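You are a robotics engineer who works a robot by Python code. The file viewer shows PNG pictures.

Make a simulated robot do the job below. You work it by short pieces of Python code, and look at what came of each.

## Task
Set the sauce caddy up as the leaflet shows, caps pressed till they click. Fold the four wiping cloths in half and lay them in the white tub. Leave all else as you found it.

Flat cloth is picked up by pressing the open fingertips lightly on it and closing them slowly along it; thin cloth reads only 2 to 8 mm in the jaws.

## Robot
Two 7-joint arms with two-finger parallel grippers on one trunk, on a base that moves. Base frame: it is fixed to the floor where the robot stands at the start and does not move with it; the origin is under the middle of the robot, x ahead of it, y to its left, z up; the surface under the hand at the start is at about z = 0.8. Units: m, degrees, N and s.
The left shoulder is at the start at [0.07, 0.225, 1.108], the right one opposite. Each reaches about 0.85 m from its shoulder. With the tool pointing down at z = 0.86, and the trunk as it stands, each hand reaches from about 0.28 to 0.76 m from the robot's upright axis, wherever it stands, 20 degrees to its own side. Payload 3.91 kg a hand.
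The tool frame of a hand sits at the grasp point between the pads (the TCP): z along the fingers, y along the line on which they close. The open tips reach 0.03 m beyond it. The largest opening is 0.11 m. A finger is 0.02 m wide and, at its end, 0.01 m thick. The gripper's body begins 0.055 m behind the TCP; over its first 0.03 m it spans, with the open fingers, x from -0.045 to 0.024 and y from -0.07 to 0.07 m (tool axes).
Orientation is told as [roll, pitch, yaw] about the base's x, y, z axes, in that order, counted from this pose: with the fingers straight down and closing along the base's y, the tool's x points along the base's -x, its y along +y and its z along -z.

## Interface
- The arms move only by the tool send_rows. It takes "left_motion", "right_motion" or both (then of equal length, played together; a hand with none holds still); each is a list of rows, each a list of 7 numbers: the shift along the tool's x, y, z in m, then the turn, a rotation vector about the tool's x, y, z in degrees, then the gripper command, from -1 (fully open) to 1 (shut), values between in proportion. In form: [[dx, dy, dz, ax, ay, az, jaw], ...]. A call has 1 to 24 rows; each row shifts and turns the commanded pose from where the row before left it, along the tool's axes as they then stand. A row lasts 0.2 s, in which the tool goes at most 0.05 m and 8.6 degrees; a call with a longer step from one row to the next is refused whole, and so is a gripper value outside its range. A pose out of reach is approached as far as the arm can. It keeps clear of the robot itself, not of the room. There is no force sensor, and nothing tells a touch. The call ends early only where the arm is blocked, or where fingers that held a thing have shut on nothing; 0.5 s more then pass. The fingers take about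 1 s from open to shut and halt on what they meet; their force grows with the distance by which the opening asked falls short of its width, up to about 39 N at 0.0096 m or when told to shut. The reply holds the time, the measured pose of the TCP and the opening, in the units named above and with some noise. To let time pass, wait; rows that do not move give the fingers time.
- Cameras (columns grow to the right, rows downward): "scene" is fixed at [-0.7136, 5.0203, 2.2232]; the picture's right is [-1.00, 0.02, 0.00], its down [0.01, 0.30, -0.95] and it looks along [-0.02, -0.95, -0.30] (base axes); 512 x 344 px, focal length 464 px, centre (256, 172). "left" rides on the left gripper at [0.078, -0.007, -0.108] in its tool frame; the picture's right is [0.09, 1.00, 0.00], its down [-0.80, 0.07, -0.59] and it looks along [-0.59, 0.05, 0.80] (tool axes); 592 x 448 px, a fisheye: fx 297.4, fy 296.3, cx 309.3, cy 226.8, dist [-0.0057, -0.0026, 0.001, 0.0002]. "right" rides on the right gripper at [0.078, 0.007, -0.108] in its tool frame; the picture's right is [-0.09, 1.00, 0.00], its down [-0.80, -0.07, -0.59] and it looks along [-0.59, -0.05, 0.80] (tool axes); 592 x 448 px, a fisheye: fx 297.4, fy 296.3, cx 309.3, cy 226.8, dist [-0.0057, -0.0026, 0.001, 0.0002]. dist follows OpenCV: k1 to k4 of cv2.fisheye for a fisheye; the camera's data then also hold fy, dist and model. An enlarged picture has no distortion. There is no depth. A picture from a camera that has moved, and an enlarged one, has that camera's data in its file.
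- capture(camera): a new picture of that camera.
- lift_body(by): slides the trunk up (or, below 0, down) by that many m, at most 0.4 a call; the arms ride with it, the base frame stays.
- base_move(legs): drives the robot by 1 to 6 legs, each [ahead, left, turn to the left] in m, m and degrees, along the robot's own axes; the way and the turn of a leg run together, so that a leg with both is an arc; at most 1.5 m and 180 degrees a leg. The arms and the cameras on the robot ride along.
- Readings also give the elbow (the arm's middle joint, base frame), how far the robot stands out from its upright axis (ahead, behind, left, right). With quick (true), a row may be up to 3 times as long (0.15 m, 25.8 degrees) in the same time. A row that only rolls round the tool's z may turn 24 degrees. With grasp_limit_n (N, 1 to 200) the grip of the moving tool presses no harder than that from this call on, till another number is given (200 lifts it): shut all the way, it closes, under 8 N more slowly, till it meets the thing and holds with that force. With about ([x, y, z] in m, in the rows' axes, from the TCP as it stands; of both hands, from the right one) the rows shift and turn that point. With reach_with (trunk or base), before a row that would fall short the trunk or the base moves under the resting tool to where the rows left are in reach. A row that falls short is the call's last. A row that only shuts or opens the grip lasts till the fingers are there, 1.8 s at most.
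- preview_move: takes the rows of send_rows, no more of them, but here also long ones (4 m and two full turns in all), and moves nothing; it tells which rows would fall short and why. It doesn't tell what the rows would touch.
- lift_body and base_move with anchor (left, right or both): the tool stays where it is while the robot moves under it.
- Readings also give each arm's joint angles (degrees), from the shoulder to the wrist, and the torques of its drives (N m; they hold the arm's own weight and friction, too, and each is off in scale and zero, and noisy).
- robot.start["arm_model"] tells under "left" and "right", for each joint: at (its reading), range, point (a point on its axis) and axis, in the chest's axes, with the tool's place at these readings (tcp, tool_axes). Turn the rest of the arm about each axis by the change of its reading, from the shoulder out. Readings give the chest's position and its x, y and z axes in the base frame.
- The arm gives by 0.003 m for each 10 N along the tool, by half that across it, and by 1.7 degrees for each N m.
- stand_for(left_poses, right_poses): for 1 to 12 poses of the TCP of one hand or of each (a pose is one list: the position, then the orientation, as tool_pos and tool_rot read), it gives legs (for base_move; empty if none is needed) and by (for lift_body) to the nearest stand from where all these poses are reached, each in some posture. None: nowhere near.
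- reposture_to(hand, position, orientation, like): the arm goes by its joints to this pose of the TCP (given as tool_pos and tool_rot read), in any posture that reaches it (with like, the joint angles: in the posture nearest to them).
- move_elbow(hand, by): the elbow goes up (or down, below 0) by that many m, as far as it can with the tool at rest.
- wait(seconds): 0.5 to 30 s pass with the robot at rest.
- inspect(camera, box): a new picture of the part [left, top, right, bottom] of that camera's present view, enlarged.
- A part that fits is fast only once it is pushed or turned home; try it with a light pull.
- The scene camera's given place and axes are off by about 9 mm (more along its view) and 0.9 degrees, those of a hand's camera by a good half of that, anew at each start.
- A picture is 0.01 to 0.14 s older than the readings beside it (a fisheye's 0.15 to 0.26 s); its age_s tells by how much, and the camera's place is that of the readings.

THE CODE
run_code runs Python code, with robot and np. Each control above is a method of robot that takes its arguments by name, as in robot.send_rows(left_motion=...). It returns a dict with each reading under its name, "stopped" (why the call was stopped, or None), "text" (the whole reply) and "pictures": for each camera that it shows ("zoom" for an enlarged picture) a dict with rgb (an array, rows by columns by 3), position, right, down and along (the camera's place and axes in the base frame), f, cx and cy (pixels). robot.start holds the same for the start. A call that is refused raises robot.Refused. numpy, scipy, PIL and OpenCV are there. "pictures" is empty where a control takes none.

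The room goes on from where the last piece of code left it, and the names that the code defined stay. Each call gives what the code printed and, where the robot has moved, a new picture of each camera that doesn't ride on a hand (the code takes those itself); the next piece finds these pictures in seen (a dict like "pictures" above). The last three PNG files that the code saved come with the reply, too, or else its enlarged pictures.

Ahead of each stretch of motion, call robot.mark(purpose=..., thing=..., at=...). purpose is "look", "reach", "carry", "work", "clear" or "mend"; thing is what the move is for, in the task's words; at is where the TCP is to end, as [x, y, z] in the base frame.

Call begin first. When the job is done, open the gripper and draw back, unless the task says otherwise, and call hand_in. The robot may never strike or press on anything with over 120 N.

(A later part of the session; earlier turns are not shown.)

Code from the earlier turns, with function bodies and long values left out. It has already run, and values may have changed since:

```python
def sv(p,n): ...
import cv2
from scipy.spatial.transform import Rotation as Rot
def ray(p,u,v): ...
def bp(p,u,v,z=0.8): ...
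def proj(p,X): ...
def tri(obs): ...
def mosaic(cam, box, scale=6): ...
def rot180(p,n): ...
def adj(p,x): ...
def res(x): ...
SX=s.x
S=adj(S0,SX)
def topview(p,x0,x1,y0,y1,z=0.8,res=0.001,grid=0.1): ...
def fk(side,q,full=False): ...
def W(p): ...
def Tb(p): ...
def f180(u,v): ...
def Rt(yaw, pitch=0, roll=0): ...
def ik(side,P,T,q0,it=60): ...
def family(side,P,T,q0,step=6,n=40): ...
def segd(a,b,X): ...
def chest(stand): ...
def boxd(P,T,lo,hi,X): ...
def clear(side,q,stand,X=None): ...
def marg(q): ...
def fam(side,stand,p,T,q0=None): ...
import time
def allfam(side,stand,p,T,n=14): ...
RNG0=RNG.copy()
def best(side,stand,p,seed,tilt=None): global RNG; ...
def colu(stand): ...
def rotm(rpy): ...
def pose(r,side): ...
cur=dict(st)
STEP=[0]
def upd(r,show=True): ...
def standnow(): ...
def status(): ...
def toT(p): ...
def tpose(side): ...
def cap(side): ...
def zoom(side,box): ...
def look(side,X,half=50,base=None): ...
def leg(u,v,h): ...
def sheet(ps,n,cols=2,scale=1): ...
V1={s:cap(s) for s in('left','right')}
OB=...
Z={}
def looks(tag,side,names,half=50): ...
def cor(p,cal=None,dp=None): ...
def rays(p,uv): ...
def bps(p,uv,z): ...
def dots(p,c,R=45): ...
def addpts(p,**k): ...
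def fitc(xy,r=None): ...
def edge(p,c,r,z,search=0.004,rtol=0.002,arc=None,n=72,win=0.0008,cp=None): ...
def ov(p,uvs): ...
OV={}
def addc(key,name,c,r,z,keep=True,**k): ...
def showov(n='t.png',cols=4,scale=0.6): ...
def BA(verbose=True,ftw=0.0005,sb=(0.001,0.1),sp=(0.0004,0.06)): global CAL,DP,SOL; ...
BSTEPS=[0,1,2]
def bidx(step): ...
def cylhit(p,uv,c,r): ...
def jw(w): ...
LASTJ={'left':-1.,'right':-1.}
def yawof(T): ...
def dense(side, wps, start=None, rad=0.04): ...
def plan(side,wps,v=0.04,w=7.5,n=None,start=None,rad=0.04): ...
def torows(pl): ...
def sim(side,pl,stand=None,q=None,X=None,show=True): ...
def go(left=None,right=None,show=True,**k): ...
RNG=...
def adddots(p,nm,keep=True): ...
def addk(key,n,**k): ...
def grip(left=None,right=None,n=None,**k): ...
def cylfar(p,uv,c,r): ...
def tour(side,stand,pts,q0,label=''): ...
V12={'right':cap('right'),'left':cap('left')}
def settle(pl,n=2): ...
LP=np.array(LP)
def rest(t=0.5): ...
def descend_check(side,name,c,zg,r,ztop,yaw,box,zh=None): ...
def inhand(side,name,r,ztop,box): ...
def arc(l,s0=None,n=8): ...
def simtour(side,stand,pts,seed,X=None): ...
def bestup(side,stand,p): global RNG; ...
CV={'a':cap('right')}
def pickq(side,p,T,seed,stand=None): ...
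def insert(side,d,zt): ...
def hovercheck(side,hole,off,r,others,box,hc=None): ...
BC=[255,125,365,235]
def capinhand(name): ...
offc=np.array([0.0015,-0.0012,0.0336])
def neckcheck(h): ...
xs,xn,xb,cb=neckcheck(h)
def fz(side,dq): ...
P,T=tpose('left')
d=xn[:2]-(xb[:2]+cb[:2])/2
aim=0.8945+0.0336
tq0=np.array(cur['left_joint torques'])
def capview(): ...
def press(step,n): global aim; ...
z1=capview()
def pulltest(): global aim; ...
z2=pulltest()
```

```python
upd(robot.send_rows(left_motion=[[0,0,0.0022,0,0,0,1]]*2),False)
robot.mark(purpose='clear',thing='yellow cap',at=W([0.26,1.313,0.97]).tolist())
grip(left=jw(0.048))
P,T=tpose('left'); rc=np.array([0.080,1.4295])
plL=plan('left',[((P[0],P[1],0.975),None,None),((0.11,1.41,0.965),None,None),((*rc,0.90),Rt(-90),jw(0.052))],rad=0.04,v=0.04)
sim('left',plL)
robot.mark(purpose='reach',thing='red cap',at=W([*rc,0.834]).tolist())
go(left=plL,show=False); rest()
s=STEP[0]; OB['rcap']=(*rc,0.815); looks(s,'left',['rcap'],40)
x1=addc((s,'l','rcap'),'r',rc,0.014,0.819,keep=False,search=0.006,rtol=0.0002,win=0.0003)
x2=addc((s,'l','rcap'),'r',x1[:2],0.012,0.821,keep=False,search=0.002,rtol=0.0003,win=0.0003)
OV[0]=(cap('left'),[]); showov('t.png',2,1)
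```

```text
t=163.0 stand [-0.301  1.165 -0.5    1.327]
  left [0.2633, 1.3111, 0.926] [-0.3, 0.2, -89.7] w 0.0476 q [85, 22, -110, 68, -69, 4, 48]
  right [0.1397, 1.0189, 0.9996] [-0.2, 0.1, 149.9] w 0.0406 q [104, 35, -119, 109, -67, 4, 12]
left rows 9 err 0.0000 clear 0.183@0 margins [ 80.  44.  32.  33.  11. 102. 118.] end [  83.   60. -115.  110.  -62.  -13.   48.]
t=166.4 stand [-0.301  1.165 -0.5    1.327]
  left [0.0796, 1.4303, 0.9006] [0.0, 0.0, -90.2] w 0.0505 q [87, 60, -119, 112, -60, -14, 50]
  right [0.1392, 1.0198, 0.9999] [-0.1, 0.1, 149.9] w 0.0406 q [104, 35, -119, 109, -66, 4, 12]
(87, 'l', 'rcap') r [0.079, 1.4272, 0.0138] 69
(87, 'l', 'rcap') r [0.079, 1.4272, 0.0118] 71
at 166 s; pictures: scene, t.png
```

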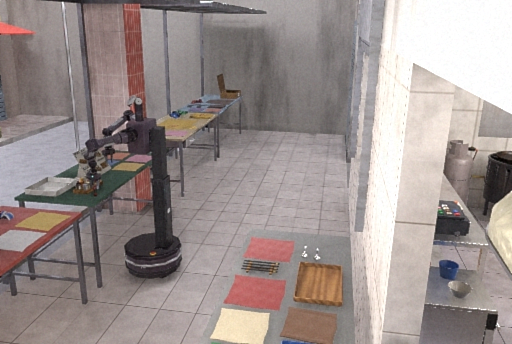

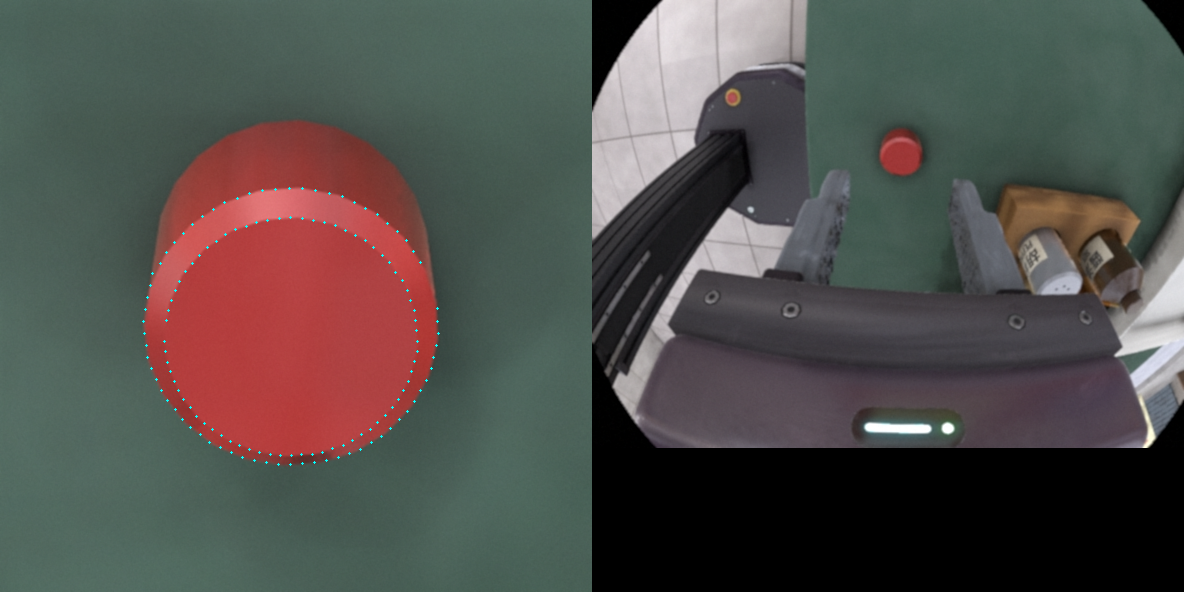

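```python
e=descend_check('left','rcap',x2[:2]+[0.001,0],0.8335,0.0118,0.821,-90,BC,zh=0.86)
assert e<0.004
grip(left=1,n=200)
assert 0.024<cur['left_grip_width']<0.03
s=STEP[0]; Z[s,'l','rcap']=zoom('left',BC); P,T=tpose('left'); a=yawof(T)+180
xt=addc((s,'l','rcap'),'top',P[:2],0.0118,0.821,keep=False,search=0.003,rtol=0.0003,win=0.0003)
xb=addc((s,'l','rcap'),'bot',xt[:2],0.0138,0.80,keep=False,search=0.002,rtol=0.0001,win=0.0003,arc=(a-60,a+60)); OV.clear()
offc=T.T@(np.array([*(xt[:2]+xb[:2])/2,0.80])-P); print(offc)
h=SOL['hsoy'][:2]+[-0.0018,-0.0003]; Tt=Rt(-90); tp=np.array([h[0],h[1],0.93])-Tt@offc
plL=plan('left',[((P[0],P[1],0.92),None,None),((0.13,1.42,0.975),Tt,None),((tp[0]-0.03,tp[1]+0.01,0.975),None,None),(tp,None,None)],rad=0.04,v=0.04)
sim('left',plL); pv=robot.preview_move(left_motion=torows(plL))['text']; print(pv); assert pv.startswith('every')
robot.mark(purpose='carry',thing='red cap onto the soy bottle',at=W([tp[0],tp[1],0.927]).tolist())
go(left=plL,show=False); rest()
xs,xn,xb,cb=neckcheck(h)
```

```text
left rows 5 err 0.0000 clear 0.338@5 margins [ 84.  76.  25.  34.  24. 101. 123.] end [  78.   53. -122.  101.  -50.  -14.   46.]
(88, 'l', 'rcap') top [0.0783, 1.4293, 0.0115] 58
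TCP [0.0804 1.4275 0.8332] off [-0.0021  0.0019]
t=168.9 stand [-0.301  1.165 -0.5    1.328]
  left [0.0806, 1.427, 0.8335] [0.3, 0.0, -90.2] w 0.0267 q [78, 53, -122, 103, -50, -16, 46]
  right [0.1394, 1.0196, 0.9999] [-0.2, 0.1, 149.9] w 0.0406 q [104, 35, -119, 109, -66, 4, 12]
(89, 'l', 'rcap') top [0.0793, 1.4276, 0.0117] 63
(89, 'l', 'rcap') bot [0.0793, 1.4273, 0.0138] 72
[ 0.0005 -0.0015  0.0335]
left rows 9 err 0.0000 clear 0.245@9 margins [ 75.  53.  25.  32.  14. 101. 121.] end [  91.   30. -114.   71.  -69.    9.   43.]
every row is in reach
t=172.3 stand [-0.301  1.165 -0.5    1.328]
  left [0.2635, 1.3718, 0.962] [-0.3, 0.2, -89.7] w 0.0267 q [92, 31, -113, 74, -69, 7, 45]
  right [0.1393, 1.0192, 0.9998] [-0.2, 0.1, 149.9] w 0.0406 q [104, 35, -119, 109, -66, 4, 12]
(91, 'l', 'neck') sh [0.2616, 1.3701, 0.0219] 72
(91, 'l', 'neck') neck [0.2616, 1.3701, 0.0079] 20
(91, 'l', 'neck') bot [0.2621, 1.3725, 0.0137] 72
cap by hand [0.2618 1.3724 0.9285]
at 172 s; pictures: scene, t.png
```

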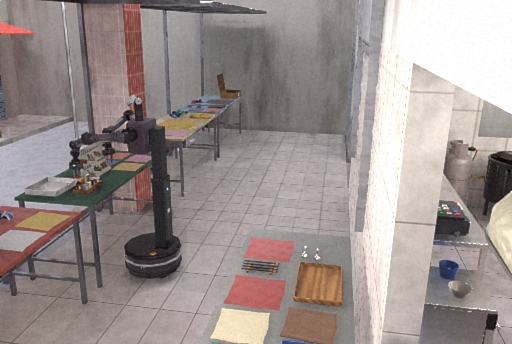

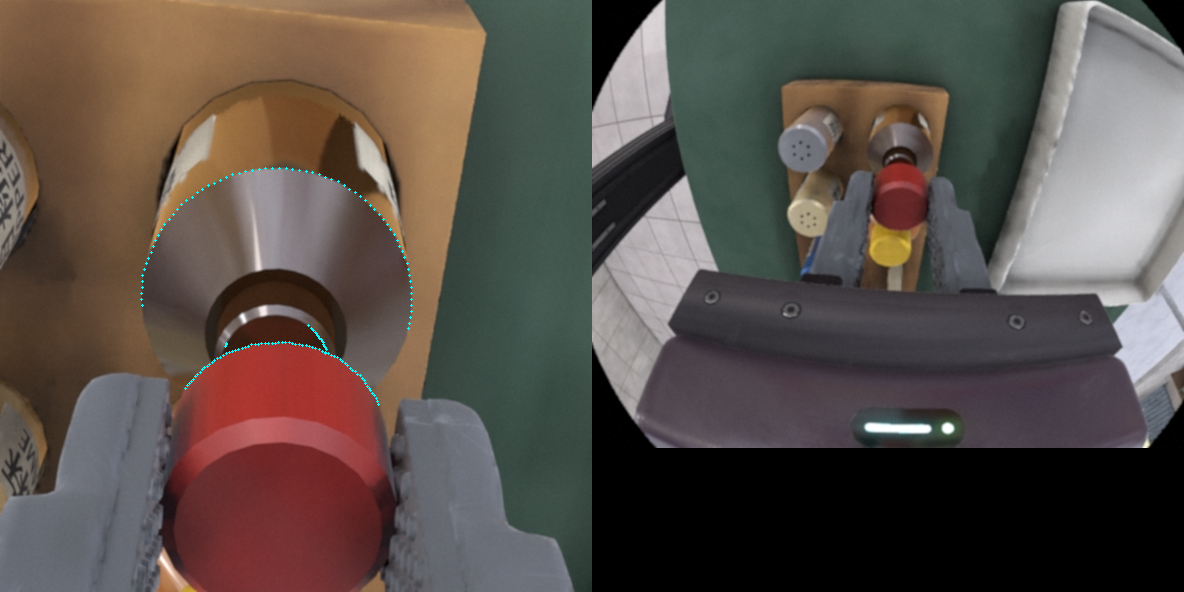

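```python
P,T=tpose('left'); d=xs[:2]-(xb[:2]+cb[:2])/2; print(d)
robot.mark(purpose='work',thing='red cap on the soy bottle',at=W([P[0]+d[0],P[1]+d[1],0.927]).tolist())
aim=0.895+0.0336
go(left=plan('left',[((P[0]+d[0],P[1]+d[1],P[2]-0.012),None,None),((P[0]+d[0],P[1]+d[1],aim),None,None)],v=0.008,rad=0.002),show=False)
tq0=np.array(cur['left_joint torques']); short=tpose('left')[0][2]-aim; print('short',short)
assert short<0.002
press(0.004,3)
z1=capview()
assert tpose('left')[0][2]-0.0336<0.8939
z2=pulltest()
sheet([z1,z2],'t.png')
```

```text
[-0.0004 -0.0023]
short -0.00029999999999996696
aim 0.8910  is 0.8942  short 0.0032 F [-1.2  0.7  7.1] [0.2631 1.3696] 0.0267
aim 0.8870  is 0.8932  short 0.0062 F [-1.5  1.  14.8] [0.2631 1.3698] 0.0267
aim 0.8830  is 0.8931  short 0.0101 F [-3.4  2.8 23.8] [0.2632 1.3697] 0.0267
(95, 'l', 'cap') sh [0.2618, 1.3693, 0.0219] 64
(95, 'l', 'cap') top [0.2619, 1.3703, 0.0117] 67
cap by hand [0.2618 1.3704 0.8932]
t=177.7 stand [-0.301  1.165 -0.5    1.328]
  left [0.2631, 1.3693, 0.9305] [-0.3, 0.2, -89.7] w 0.0267 q [88, 30, -113, 71, -66, 6, 44]
  right [0.1394, 1.0192, 1.0] [-0.2, 0.1, 149.9] w 0.0406 q [104, 35, -119, 109, -66, 4, 12]
rose 0.0038000000000000256 F [ 1.1 -0.9 -2.7]
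(97, 'l', 'cap') sh [0.2618, 1.3669, 0.0225] 69
(97, 'l', 'cap') top [0.2618, 1.3699, 0.0117] 68
cap by hand [0.2615 1.3699 0.897 ]
at 178 s; pictures: scene, t.png
```

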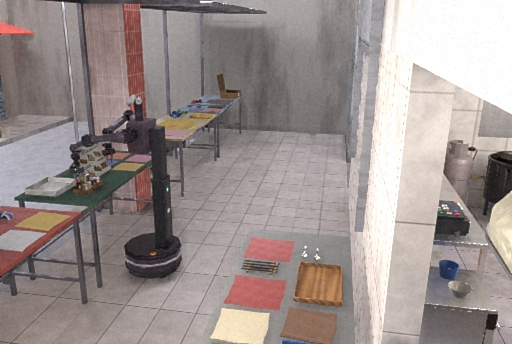

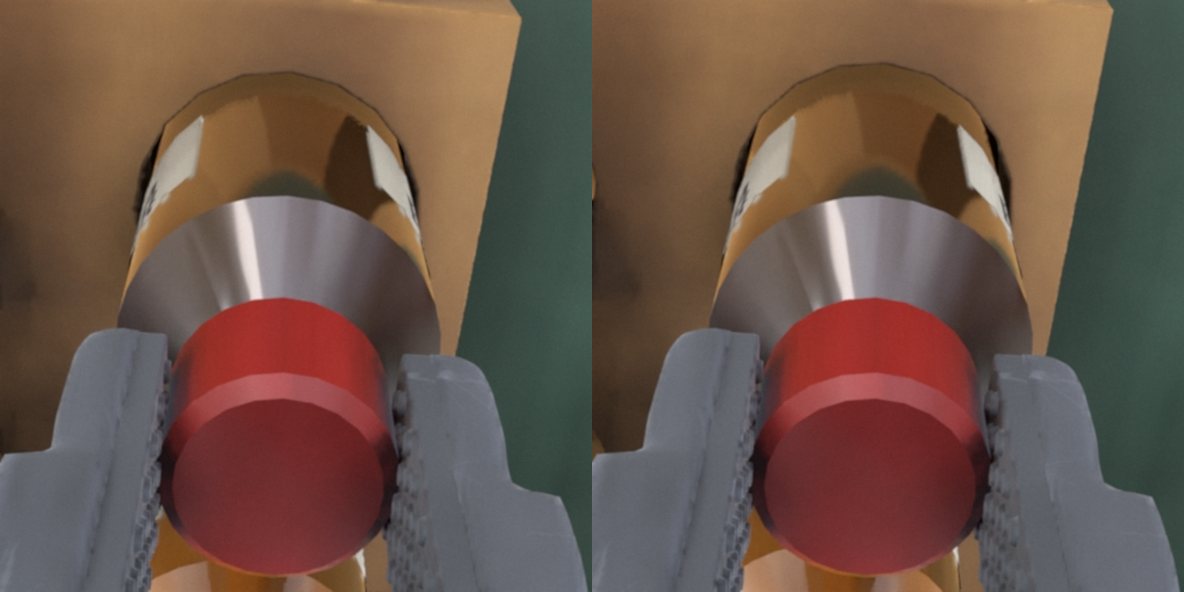

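```python
upd(robot.send_rows(left_motion=[[0,0,0.0022,0,0,0,1]]*2),False)
robot.mark(purpose='clear',thing='red cap',at=W([0.24,1.36,1.0]).tolist())
grip(left=jw(0.048))
P,T=tpose('left')
go(left=plan('left',[((P[0],P[1],0.975),None,None),((0.24,1.36,1.0),None,None)],rad=0.02,v=0.035),show=False); rest()
CV['f']=cap('left'); CV['g']=cap('right')
def mask_hand(p):
    q=dict(p); im=p['rgb'].copy()
    if p.get('model')=='fisheye':
        poly=np.array([[60,448],[85,275],[145,262],[190,160],[420,150],[470,250],[520,255],[560,448]]); cv2.fillPoly(im,[poly],(0,0,0))
    q['rgb']=im; return q
a=topview(cor(CV['b']),-0.05,0.75,0,0.8,res=0.00125,grid=0.1); b=topview(cor(CV['a']),-0.05,0.75,0,0.8,res=0.00125,grid=0.1)
c=topview(cor(CV['c']),-0.05,0.75,0,0.8,res=0.00125,grid=0.1); d=topview(cor(V1['right']),-0.05,0.75,0,0.8,res=0.00125,grid=0.1)
sheet([a,b,c,d],'t.png')
a=topview(cor(CV['f']),0.1,0.8,1.0,1.7,z=0.85,res=0.0011,grid=0.05); b=topview(cor(V12['right']),0.1,0.8,1.0,1.7,z=0.85,res=0.0011,grid=0.05)
c=topview(cor(CV['d']),0.1,0.8,1.0,1.7,z=0.85,res=0.0011,grid=0.05)
sheet([a,b,c,CV['f']],'t2.png')
```

```text
t=179.0 stand [-0.301  1.165 -0.5    1.328]
  left [0.2624, 1.3688, 0.9271] [-0.3, 0.2, -89.7] w 0.0478 q [88, 29, -113, 71, -66, 6, 44]
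  right [0.1392, 1.0192, 0.9999] [-0.2, 0.1, 149.9] w 0.0406 q [104, 35, -119, 109, -66, 4, 12]
t=180.8 stand [-0.301  1.165 -0.5    1.327]
  left [0.2401, 1.3607, 0.9996] [-0.3, 0.2, -89.7] w 0.0478 q [97, 34, -113, 84, -72, 8, 51]
  right [0.1392, 1.0193, 0.9999] [-0.2, 0.1, 149.9] w 0.0406 q [104, 35, -119, 109, -66, 4, 12]
at 181 s; pictures: scene, t.png, t2.png
```

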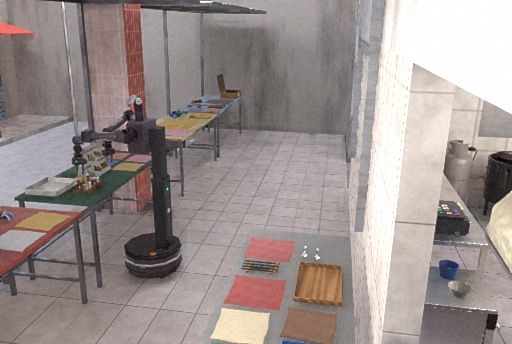

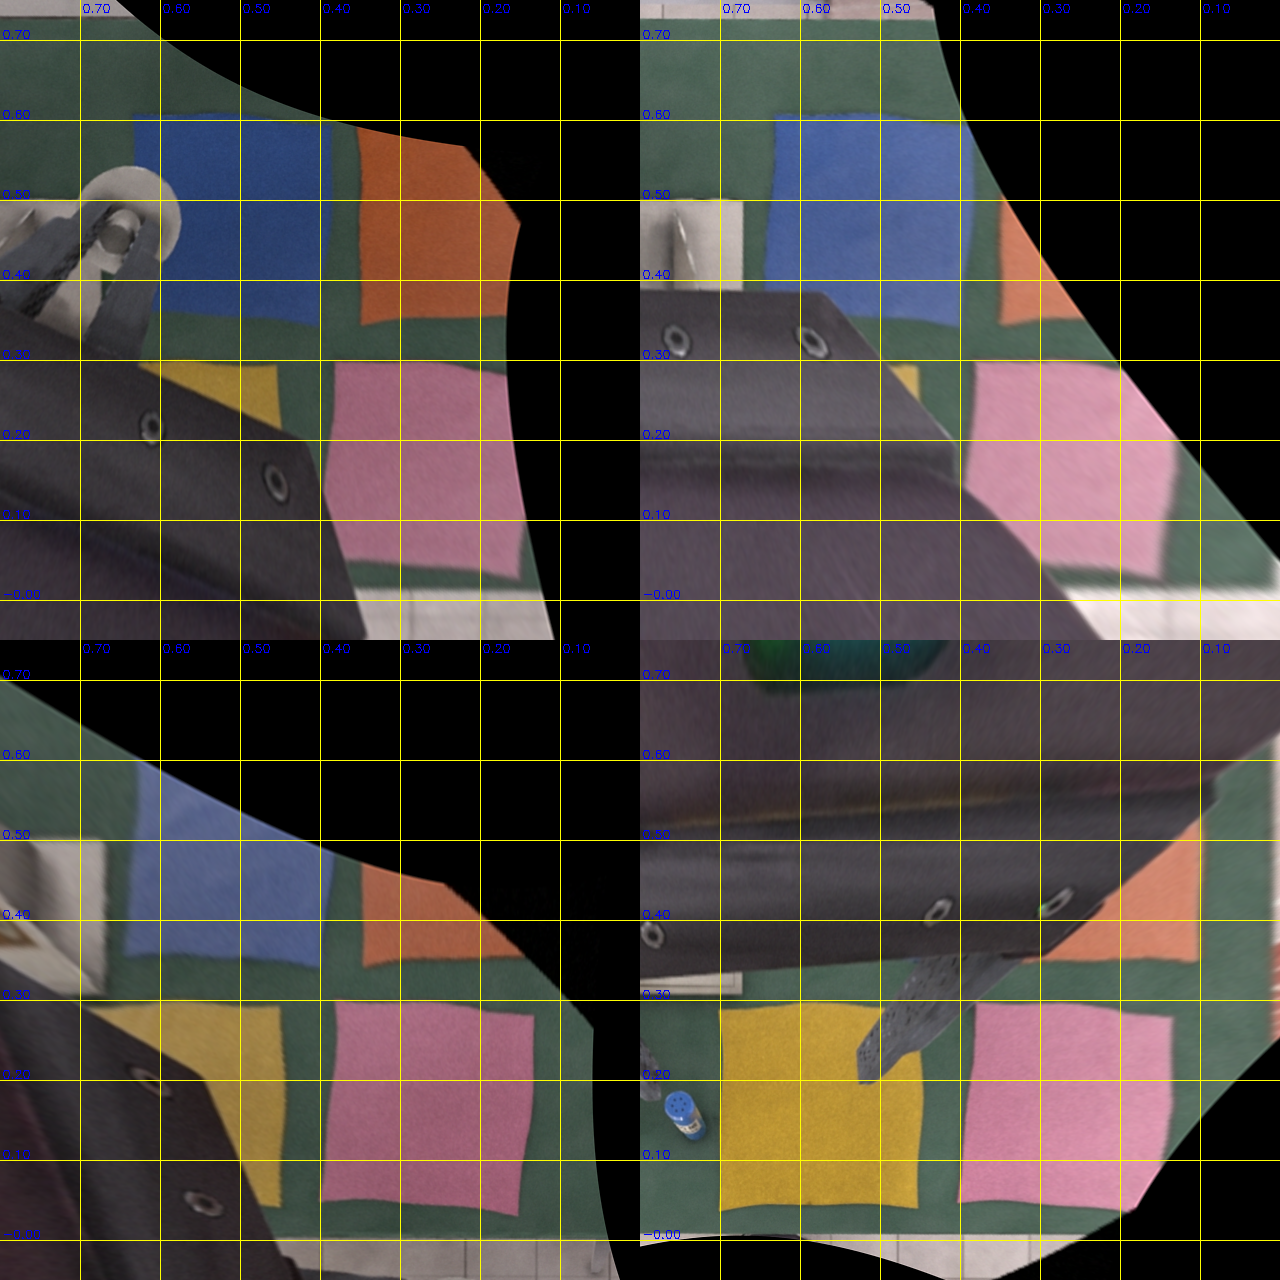

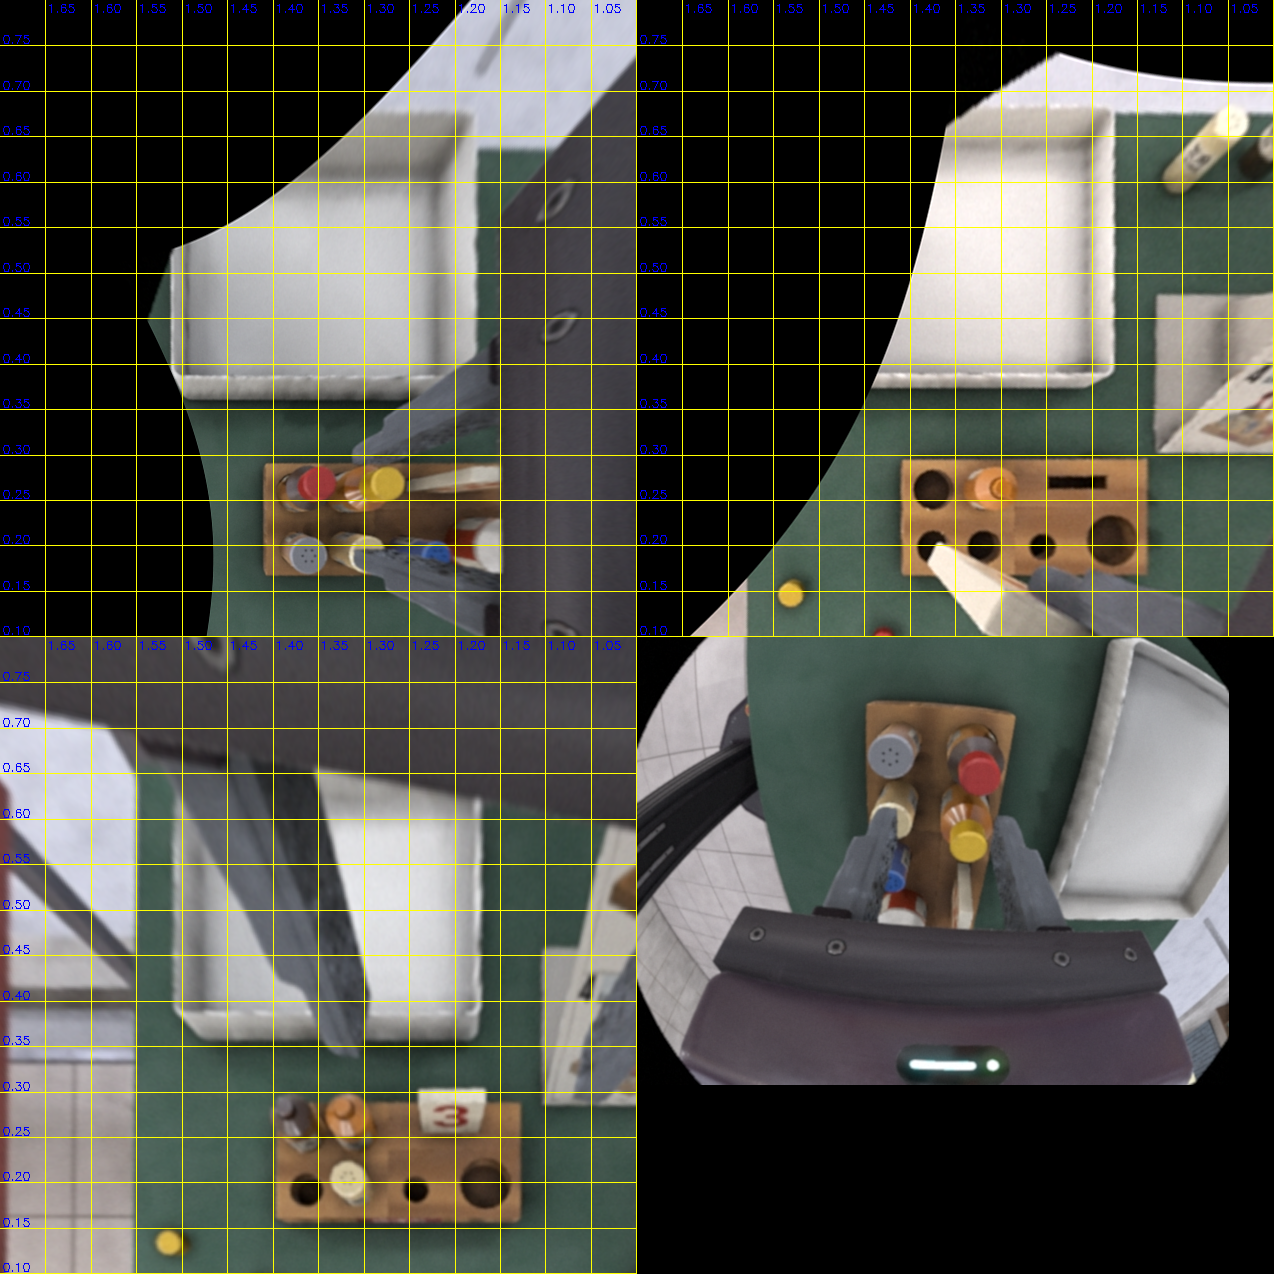

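```python
ST=toT(S)
print('pillar',bp(ST,830,729,z=0),bp(ST,905,672,z=0),'pole',bp(ST,600,730,z=0),'legFR',bp(ST,973,773,z=0))
print('legFL',bp(cor(V12['left']),262,87,z=0),'red leg',bp(cor(V12['left']),288,131,z=0), 'legFR',bp(cor(CV['c']),880-592,24,z=0))
print('legFL top (scene)',[ (lambda w,o:o+w*(1.54-o[1])/w[1])(ray(ST,*uv),ST['position']) for uv in[(536,705),(568,705),(556,940),(590,940)]])
PIL_=np.array([[u,-0.11,z] for u in np.arange(0.38,0.95,0.03) for z in np.arange(0.8,1.7,0.03)]+[[0.38,v,z] for v in np.arange(-0.45,-0.11,0.03) for z in np.arange(0.8,1.7,0.03)])
CAD=np.array([[u,v,z] for u in(0.18,0.22,0.28) for v in np.arange(1.14,1.40,0.03) for z in(0.88,0.915)])
OBS=np.vstack([LP,PIL_,CAD])
def pair(c,phi=0,s=0.09,tilt=0):
    # c: midpoint of the fingertips' ends; returns TCP poses of the left and right hand
    Rz=Rot.from_euler('z',phi,degrees=True).as_matrix(); Ry=Rot.from_euler('y',-tilt,degrees=True).as_matrix(); out=[]
    for sg in(1,-1):
        T=Rz@Ry@Rt(-90*sg); out.append((np.array(c,float)+sg*s*Rz[:,1]-0.03*T[:,2],T))
    return out
def bestq(side,stand,p,T):
    global RNG
    RNG=RNG0.copy(); RNG[5]=[-45,115]; RNG[2]=[-147,-60]
    c,R=chest(stand); F=family(side,R.T@(np.array(p)-c),R.T@T,[95,20,-120,75,-60,10,60],step=10,n=10); RNG=RNG0
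    b=(-99,None,0)
    for q in F:
        m=marg(q).copy(); m[3]-=12
        if m.min()>b[0]: b=(m.min(),q,0)
    return (b[0],b[1],clear(side,b[1],stand,OBS)) if b[1] is not None else b
def score(stand,poses):
    r=[bestq(s,stand,*pt) for ps in poses for s,pt in zip(('left','right'),pair(*ps))]
    return min(a[0] for a in r),min(a[2] for a in r),np.round([a[0] for a in r])
t0=time.time()
tub=[((0.50,1.34,1.07),0,0.09,10),((0.65,1.34,0.91),0,0.09,20),((0.54,1.34,0.815),0,0.09,20),((0.45,1.34,0.82),0,0.09,10)]
for z in(1.2,1.26,1.327):
    for u,v,h in[(-0.02,1.2,0),(-0.02,1.2,12),(-0.06,1.22,12),(-0.1,1.25,10)]: print(z,u,v,h,score((u,v,h,z),tub))
    print(' near',[score((u,0.576,0,z),[((0.167,0.576,0.80),0),((0.167,0.576,1.07),0)]) for u in(-0.28,-0.33,-0.38)])
    print(' orange',[score((u,v,h,z),[((0.478,0.225,0.80),0),((0.46,0.25,1.0),0)]) for u,v,h in[(-0.03,0.38,-15),(-0.08,0.36,-12)]])
print(time.time()-t0)
```

```text
pillar [ 0.4106 -0.1241  0.    ] [ 0.3792 -0.4532  0.    ] pole [ 0.8691 -0.0345  0.    ] legFR [0.0443 0.037  0.    ]
legFL [0.0326 1.5618 0.    ] red leg [ 0.0462  1.7998 -0.    ] legFR [0.0231 0.0409 0.    ]
legFL top (scene) [array([0.0815, 1.54  , 0.7449]), array([0.0335, 1.54  , 0.7484]), array([0.0907, 1.54  , 0.3825]), array([0.0382, 1.54  , 0.3872])]
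1.2 -0.02 1.2 0 (np.float64(9.509949829440174), np.float64(0.04328517510841409), array([11., 19., 25., 10., 29., 20., 22., 21.]))
1.2 -0.02 1.2 12 (np.float64(17.85571350267375), np.float64(0.04328457481051767), array([18., 19., 25., 23., 30., 23., 25., 22.]))
1.2 -0.06 1.22 12 (np.float64(13.936659841257462), np.float64(0.0432848499459854), array([17., 18., 14., 21., 31., 25., 26., 23.]))
1.2 -0.1 1.25 10 (-99, 0, array([ 16.,  17., -99.,  16.,  30.,  26.,  26.,  24.]))
 near [(np.float64(19.670927055223373), np.float64(0.07700750897475675), array([23., 24., 20., 20.])), (np.float64(17.637987151554142), np.float64(0.07700658773146637), array([23., 23., 18., 18.])), (np.float64(13.38433137564796), np.float64(0.07700489577395282), array([21., 21., 13., 13.]))]
 orange [(np.float64(16.99194334368235), np.float64(0.11303943553090917), array([22., 23., 18., 17.])), (np.float64(15.518929969835881), np.float64(0.13027601985969406), array([23., 21., 18., 16.]))]
1.26 -0.02 1.2 0 (np.float64(10.20063735035196), np.float64(0.04318175620545196), array([16., 20., 29., 10., 34., 21., 27., 21.]))
1.26 -0.02 1.2 12 (np.float64(19.84375166478661), np.float64(0.04328414427408851), array([21., 20., 30., 24., 34., 26., 28., 24.]))
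1.26 -0.06 1.22 12 (np.float64(10.39606201936391), np.float64(0.043282831865067914), array([21., 20., 10., 25., 35., 28., 29., 24.]))
1.26 -0.1 1.25 10 (-99, 0, array([ 19.,  18., -99.,  13.,  32.,  30.,  28.,  26.]))
 near [(np.float64(19.323381188064957), np.float64(0.07700273998254815), array([25., 25., 19., 19.])), (np.float64(18.572028711071425), np.float64(0.07700115387423469), array([25., 26., 19., 19.])), (np.float64(17.972591993190406), np.float64(0.07700158976078655), array([24., 24., 18., 18.]))]
 orange [(np.float64(19.895612499091385), np.float64(0.11717327289795323), array([23., 24., 22., 20.])), (np.float64(17.61983476140898), np.float64(0.13027678566416373), array([24., 23., 19., 18.]))]
1.327 -0.02 1.2 0 (-99, 0, array([ 18.,  20.,  34., -99.,  41.,  22.,  33.,  22.]))
1.327 -0.02 1.2 12 (np.float64(21.782939656080373), np.float64(0.04323007509799254), array([22., 22., 26., 27., 39., 30., 32., 26.]))
1.327 -0.06 1.22 12 (-99, 0, array([ 22.,  19., -99.,  23.,  37.,  33.,  32.,  27.]))
1.327 -0.1 1.25 10 (-99, 0, array([ 22.,  21., -99., -99.,  24.,  34.,  31.,  29.]))
 near [(np.float64(21.199030870614052), np.float64(0.07700634286879408), array([28., 27., 21., 22.])), (np.float64(18.7980501029341), np.float64(0.07700475713372051), array([28., 28., 19., 19.])), (np.float64(18.57320912224867), np.float64(0.07700292683877208), array([27., 27., 19., 19.]))]
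 orange [(np.float64(21.69447550210957), np.float64(0.12102982870140327), array([26., 26., 22., 22.])), (np.float64(13.88965198262488), np.float64(0.13027595410506615), array([25., 14., 21., 21.]))]
1.5486056804656982
at 181 s; pictures: none, as the robot has not moved
```

```python
out=[]
for h in(0,15,30,45):
  for v in(0.36,0.42,0.5,0.58):
    for gap in(0.05,0.1):
        u=-gap-colu((0,0,h,0)); st_=(u,v,h,1.327)
        for phi in(90,):
            a,b,c=score(st_,[((0.478,0.513,0.80),phi),((0.47,0.49,0.98),phi)]); out.append((min(a/20,b/0.05),np.round(st_,3),round(b,3),c))
out.sort(key=lambda a:-a[0])
for o in out[:8]: print(o)
print('along v:')
for st_ in[(-0.05,0.36,20,1.327),(-0.07,0.36,35,1.327),(-0.02,0.45,0,1.327)]: print(st_,score(st_,[((0.478,0.505,0.80),0,0.08)]))
# way to the first cloth
Y=(-0.30,0.576,0,1.327)
for s_ in arc(leg(*Y[:3]),n=4):
    c,R=chest(s_); print(np.round(s_,3),[round(clear(k,cur[k+'_joint angles'],s_,OBS),3) for k in('left','right')],[c+R@fk(k,cur[k+'_joint angles'])[0] for k in('left','right')])
```

```text
(np.float64(0.7316958194485058), array([-0.04 ,  0.36 , 30.   ,  1.327]), np.float64(0.075), array([15., 16., 15., 19.]))
(np.float64(0.3964612345593679), array([-0.016,  0.42 , 15.   ,  1.327]), np.float64(0.075), array([23.,  9.,  8., 20.]))
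(np.float64(0.36517331013615173), array([-0.04 ,  0.42 , 30.   ,  1.327]), np.float64(0.071), array([ 7., 28.,  8., 19.]))
(np.float64(0.286116225602801), array([-0.066,  0.5  , 15.   ,  1.327]), np.float64(0.07), array([11.,  6., 11., 18.]))
(np.float64(0.24222505551017265), array([-0.016,  0.5  , 15.   ,  1.327]), np.float64(0.075), array([16., 26.,  5., 20.]))
(-4.95, array([0.005, 0.36 , 0.   , 1.327]), 0, array([ 24., -99.,   4., -99.]))
(-4.95, array([-0.045,  0.36 ,  0.   ,  1.327]), 0, array([ 26., -99.,  10., -99.]))
(-4.95, array([0.005, 0.42 , 0.   , 1.327]), 0, array([ 19., -99., -99.,   7.]))
along v:
(-0.05, 0.36, 20, 1.327) (np.float64(11.498559754327363), np.float64(0.03766030743622875), array([11., 26.]))
(-0.07, 0.36, 35, 1.327) (-99, 0, array([-99.,  29.]))
(-0.02, 0.45, 0, 1.327) (np.float64(25.418631573218192), np.float64(0.028097737382156485), array([27., 25.]))
[-0.301  1.165 -0.5    1.327] [np.float64(0.059), np.float64(0.088)] [array([0.2318, 1.3579, 1.0045]), array([0.1304, 1.0164, 1.0032])]
[-0.301  0.969 -0.333  1.327] [np.float64(0.059), np.float64(0.205)] [array([0.231 , 1.1631, 1.0045]), array([0.1306, 0.8213, 1.0032])]
[-0.301  0.772 -0.167  1.327] [np.float64(0.097), np.float64(0.204)] [array([0.2308, 0.9683, 1.0045]), array([0.1314, 0.6262, 1.0032])]
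[-0.3    0.576  0.     1.327] [np.float64(0.096), np.float64(0.271)] [array([0.2312, 0.7735, 1.0045]), array([0.1328, 0.4312, 1.0032])]
at 181 s; pictures: none, as the robot has not moved
```

```python
robot.mark(purpose='reach',thing='yellow wiping cloth',at=W([0.168,0.576,0.83]).tolist())
upd(robot.base_move(legs=[leg(*Y[:3])])); BSTEPS.append(STEP[0])
CV['yl']=cap('left'); CV['yr']=cap('right')
a=topview(cor(CV['yl']),-0.02,0.4,0.36,0.78,z=0.802,res=0.0007,grid=0.05); b=topview(cor(CV['yr']),-0.02,0.4,0.36,0.78,z=0.802,res=0.0007,grid=0.05)
c=topview(cor(V1['right']),-0.02,0.4,0.36,0.78,z=0.802,res=0.0007,grid=0.05)
sheet([a,b,c,CV['yl']],'t.png')
```

```text
t=184.2 stand [-0.294  0.571  0.7    1.327]
  left [0.2408, 0.7731, 0.9998] [-0.3, 0.4, -88.9] w 0.0478 q [97, 34, -113, 84, -72, 8, 51]
  right [0.1447, 0.4303, 0.9995] [-0.3, 0.0, 150.7] w 0.0406 q [104, 35, -119, 109, -66, 4, 12]
at 184 s; pictures: scene, t.png
```

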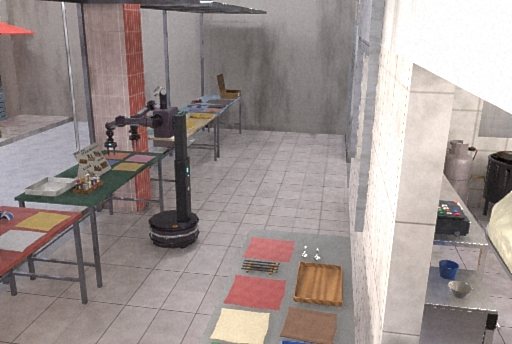

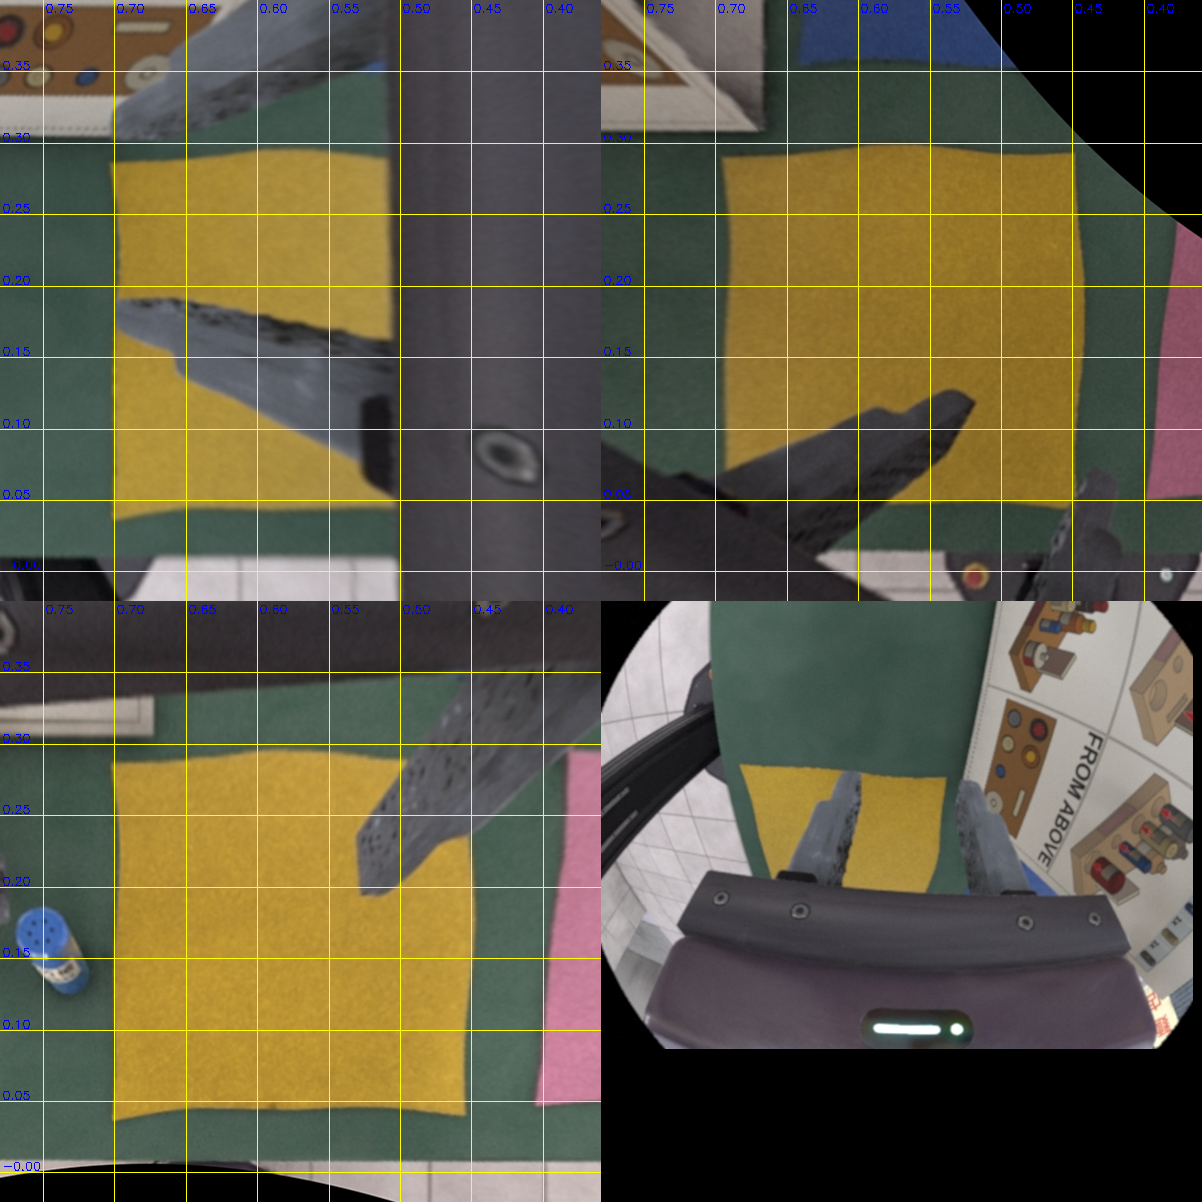

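```python
def plan_to_pair(c,phi=0,s=0.09,tilt=0,jaw=None,via=(None,None),v=0.04):
    tg=pair(c,phi,s,tilt); mk=lambda k,side,n: plan(side,(via[k] or [])+[(tg[k][0],tg[k][1],jaw)],v=v,n=n)
    n=max(len(mk(0,'left',None)),len(mk(1,'right',None)))-1
    return mk(0,'left',n),mk(1,'right',n)
def armgap(qL,qR,stand=None):
    def spheres(side,q):
        P,T,pts,_=fk(side,q,True); o=[]
        for a,b,r in[(pts[3],pts[4],0.045),(pts[4],pts[5],0.05),(pts[5],P-0.1*T[:,2],0.05)]:
            o+=[np.r_[a+t*(b-a),r] for t in np.linspace(0,1,7)]
        o+=[np.r_[P+T@[-0.01,y,-0.085],0.04] for y in(-0.04,0,0.04)]+[np.r_[P+T@[0.085,0,-0.115],0.03]]
        return np.array(o)
    a=spheres('left',qL);b=spheres('right',qR)
    return (np.linalg.norm(a[:,None,:3]-b[None,:,:3],axis=2)-a[:,None,3]-b[None,:,3]).min()
def check2(pl,pr,stand=None,q=(None,None),pv=True):
    a=sim('left',pl,stand,q[0],OBS); b=sim('right',pr,stand,q[1],OBS); g=min(armgap(x,y) for x,y in zip(a,b)); print('arm gap %.3f'%g)
    if pv and stand is None:
        t=robot.preview_move(left_motion=torows(pl)[:24],right_motion=torows(pr)[:24])['text']; print(t); assert t.startswith('every')
    return a[-1],b[-1]
pl,pr=plan_to_pair((0.167,0.5735,0.835),jaw=jw(0.046)); check2(pl,pr)
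go(pl,pr,show=False); rest()
CV['yl']=cap('left'); CV['yr']=cap('right')
a=topview(cor(CV['yl']),-0.02,0.4,0.36,0.78,z=0.802,res=0.0007,grid=0.05); b=topview(cor(CV['yr']),-0.02,0.4,0.36,0.78,z=0.802,res=0.0007,grid=0.05)
sheet([a,b,CV['yl'],CV['yr']],'t.png')
```

```text
left rows 10 err 0.0000 clear 0.084@9 margins [ 73.  43.  31.  59.  12. 106. 109.] end [  80.   20. -116.   82.  -60.   -5.   63.]
right rows 10 err 0.0000 clear 0.179@10 margins [ 67.  44.  28.  37.  18. 109. 108.] end [  80.   21. -115.   83.  -61.   -6.   64.]
arm gap 0.080
every row is in reach
t=187.2 stand [-0.294  0.571  0.6    1.327]
  left [0.1666, 0.6653, 0.8648] [0.1, -0.1, -89.8] w 0.0478 q [81, 21, -115, 84, -60, -6, 64]
  right [0.1666, 0.4857, 0.8651] [0.0, 0.1, 90.0] w 0.0464 q [80, 21, -114, 84, -61, -7, 64]
at 187 s; pictures: scene, t.png
```

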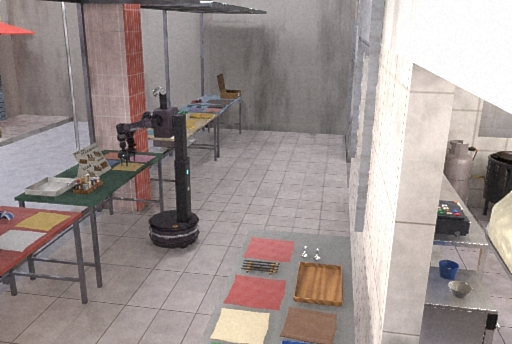

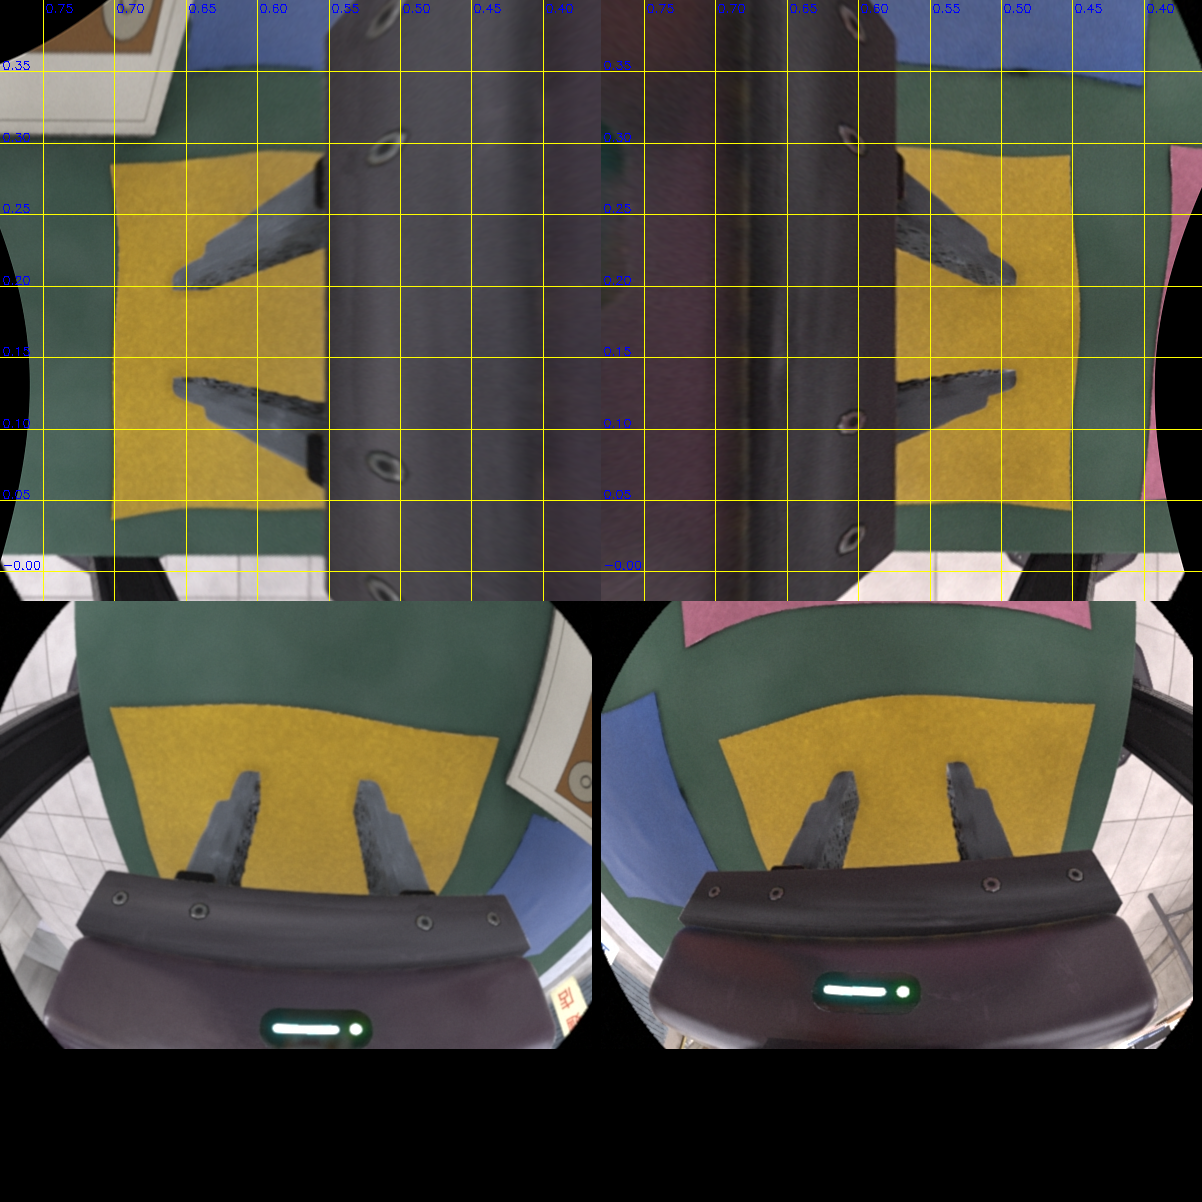

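```python
def touch(pL,pR,z=0.8295):
    tq={s:np.array(cur[s+'_joint torques']) for s in('left','right')}
    mk=lambda s,p: plan(s,[((p[0],p[1],z+0.012),None,None),((p[0],p[1],z),None,None)],v=0.012,rad=0.002,n=5)
    go(mk('left',pL),mk('right',pR),show=False)
    for s in('left','right'): print(s,tpose(s)[0],'short %.4f'%(tpose(s)[0][2]-z),'F',fz(s,np.array(cur[s+'_joint torques'])-tq[s]))
robot.mark(purpose='work',thing='yellow wiping cloth',at=W([0.167,0.575,0.83]).tolist())
touch((0.166,0.665),(0.169,0.485))
sheet([zoom('left',[220,110,400,290]),zoom('right',[210,100,390,280])],'t.png')
```

```text
left [0.1658 0.6647 0.8316] short 0.0021 F [ 0.3 -1.7  4.8]
right [0.1697 0.4848 0.8313] short 0.0018 F [-0.9 -1.5  6.1]
at 189 s; pictures: scene, t.png
```

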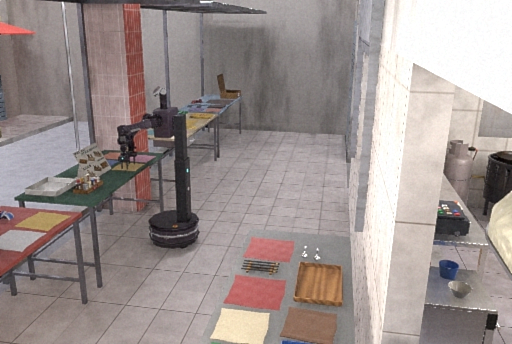

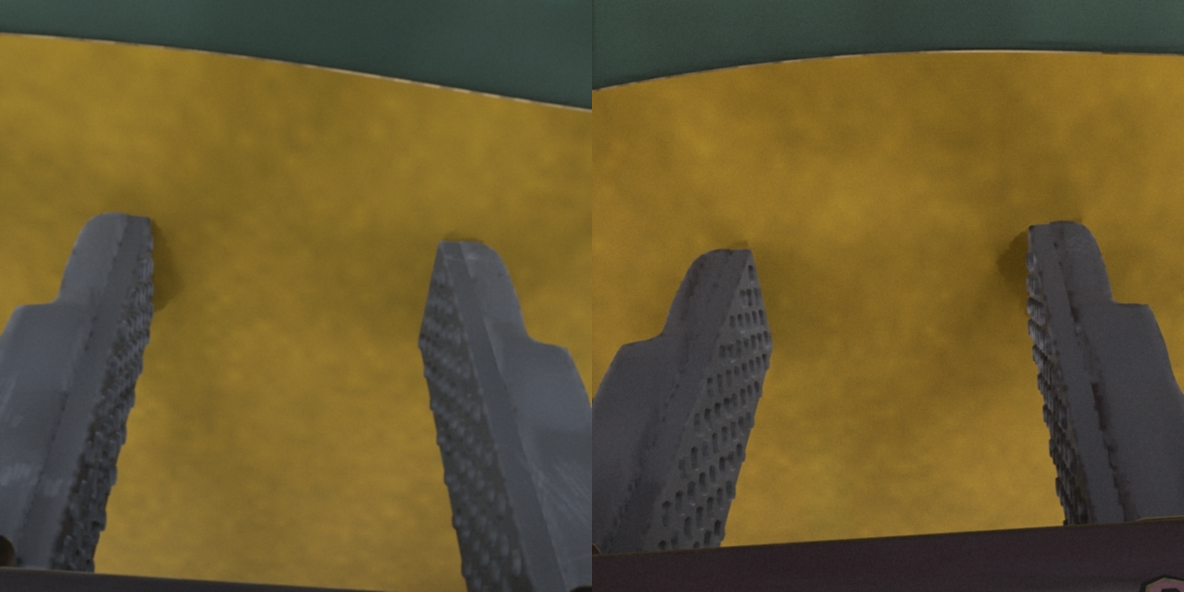

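```python
def pinch(ws=(0.039,0.032,0.025,0.018,0.012,0.0)):
    rows=[[0,0,0,0,0,0,jw(w)] for w in ws]
    upd(robot.send_rows(left_motion=rows,right_motion=rows,grasp_limit_n=200)); LASTJ['left']=LASTJ['right']=1.0
pinch()
sheet([cap('left'),cap('right'),zoom('left',[220,80,400,280]),zoom('right',[210,70,390,270])],'t.png')
def scenez(X,half=22):
    u,v=proj(dict(toT(adj(robot.start['pictures']['scene'],SX))),X)[0]
    return robot.inspect(camera='scene',box=[int(max(0,u-half*1.5)),int(v-half),int(u+half*1.5),int(v+half)])['pictures']['zoom']
sv(scenez((0.167,0.575,0.85)),'t2.png')
```

```text
t=196.6 stand [-0.294  0.571  0.6    1.327]
  left [0.1663, 0.6649, 0.8316] [0.2, -0.4, -90.3] w 0.0026 q [77, 19, -116, 79, -57, -7, 61]
  right [0.1692, 0.4853, 0.8314] [0.0, 0.1, 90.2] w 0.0026 q [76, 19, -116, 78, -58, -7, 61]
at 197 s; pictures: scene, t.png, t2.png
```

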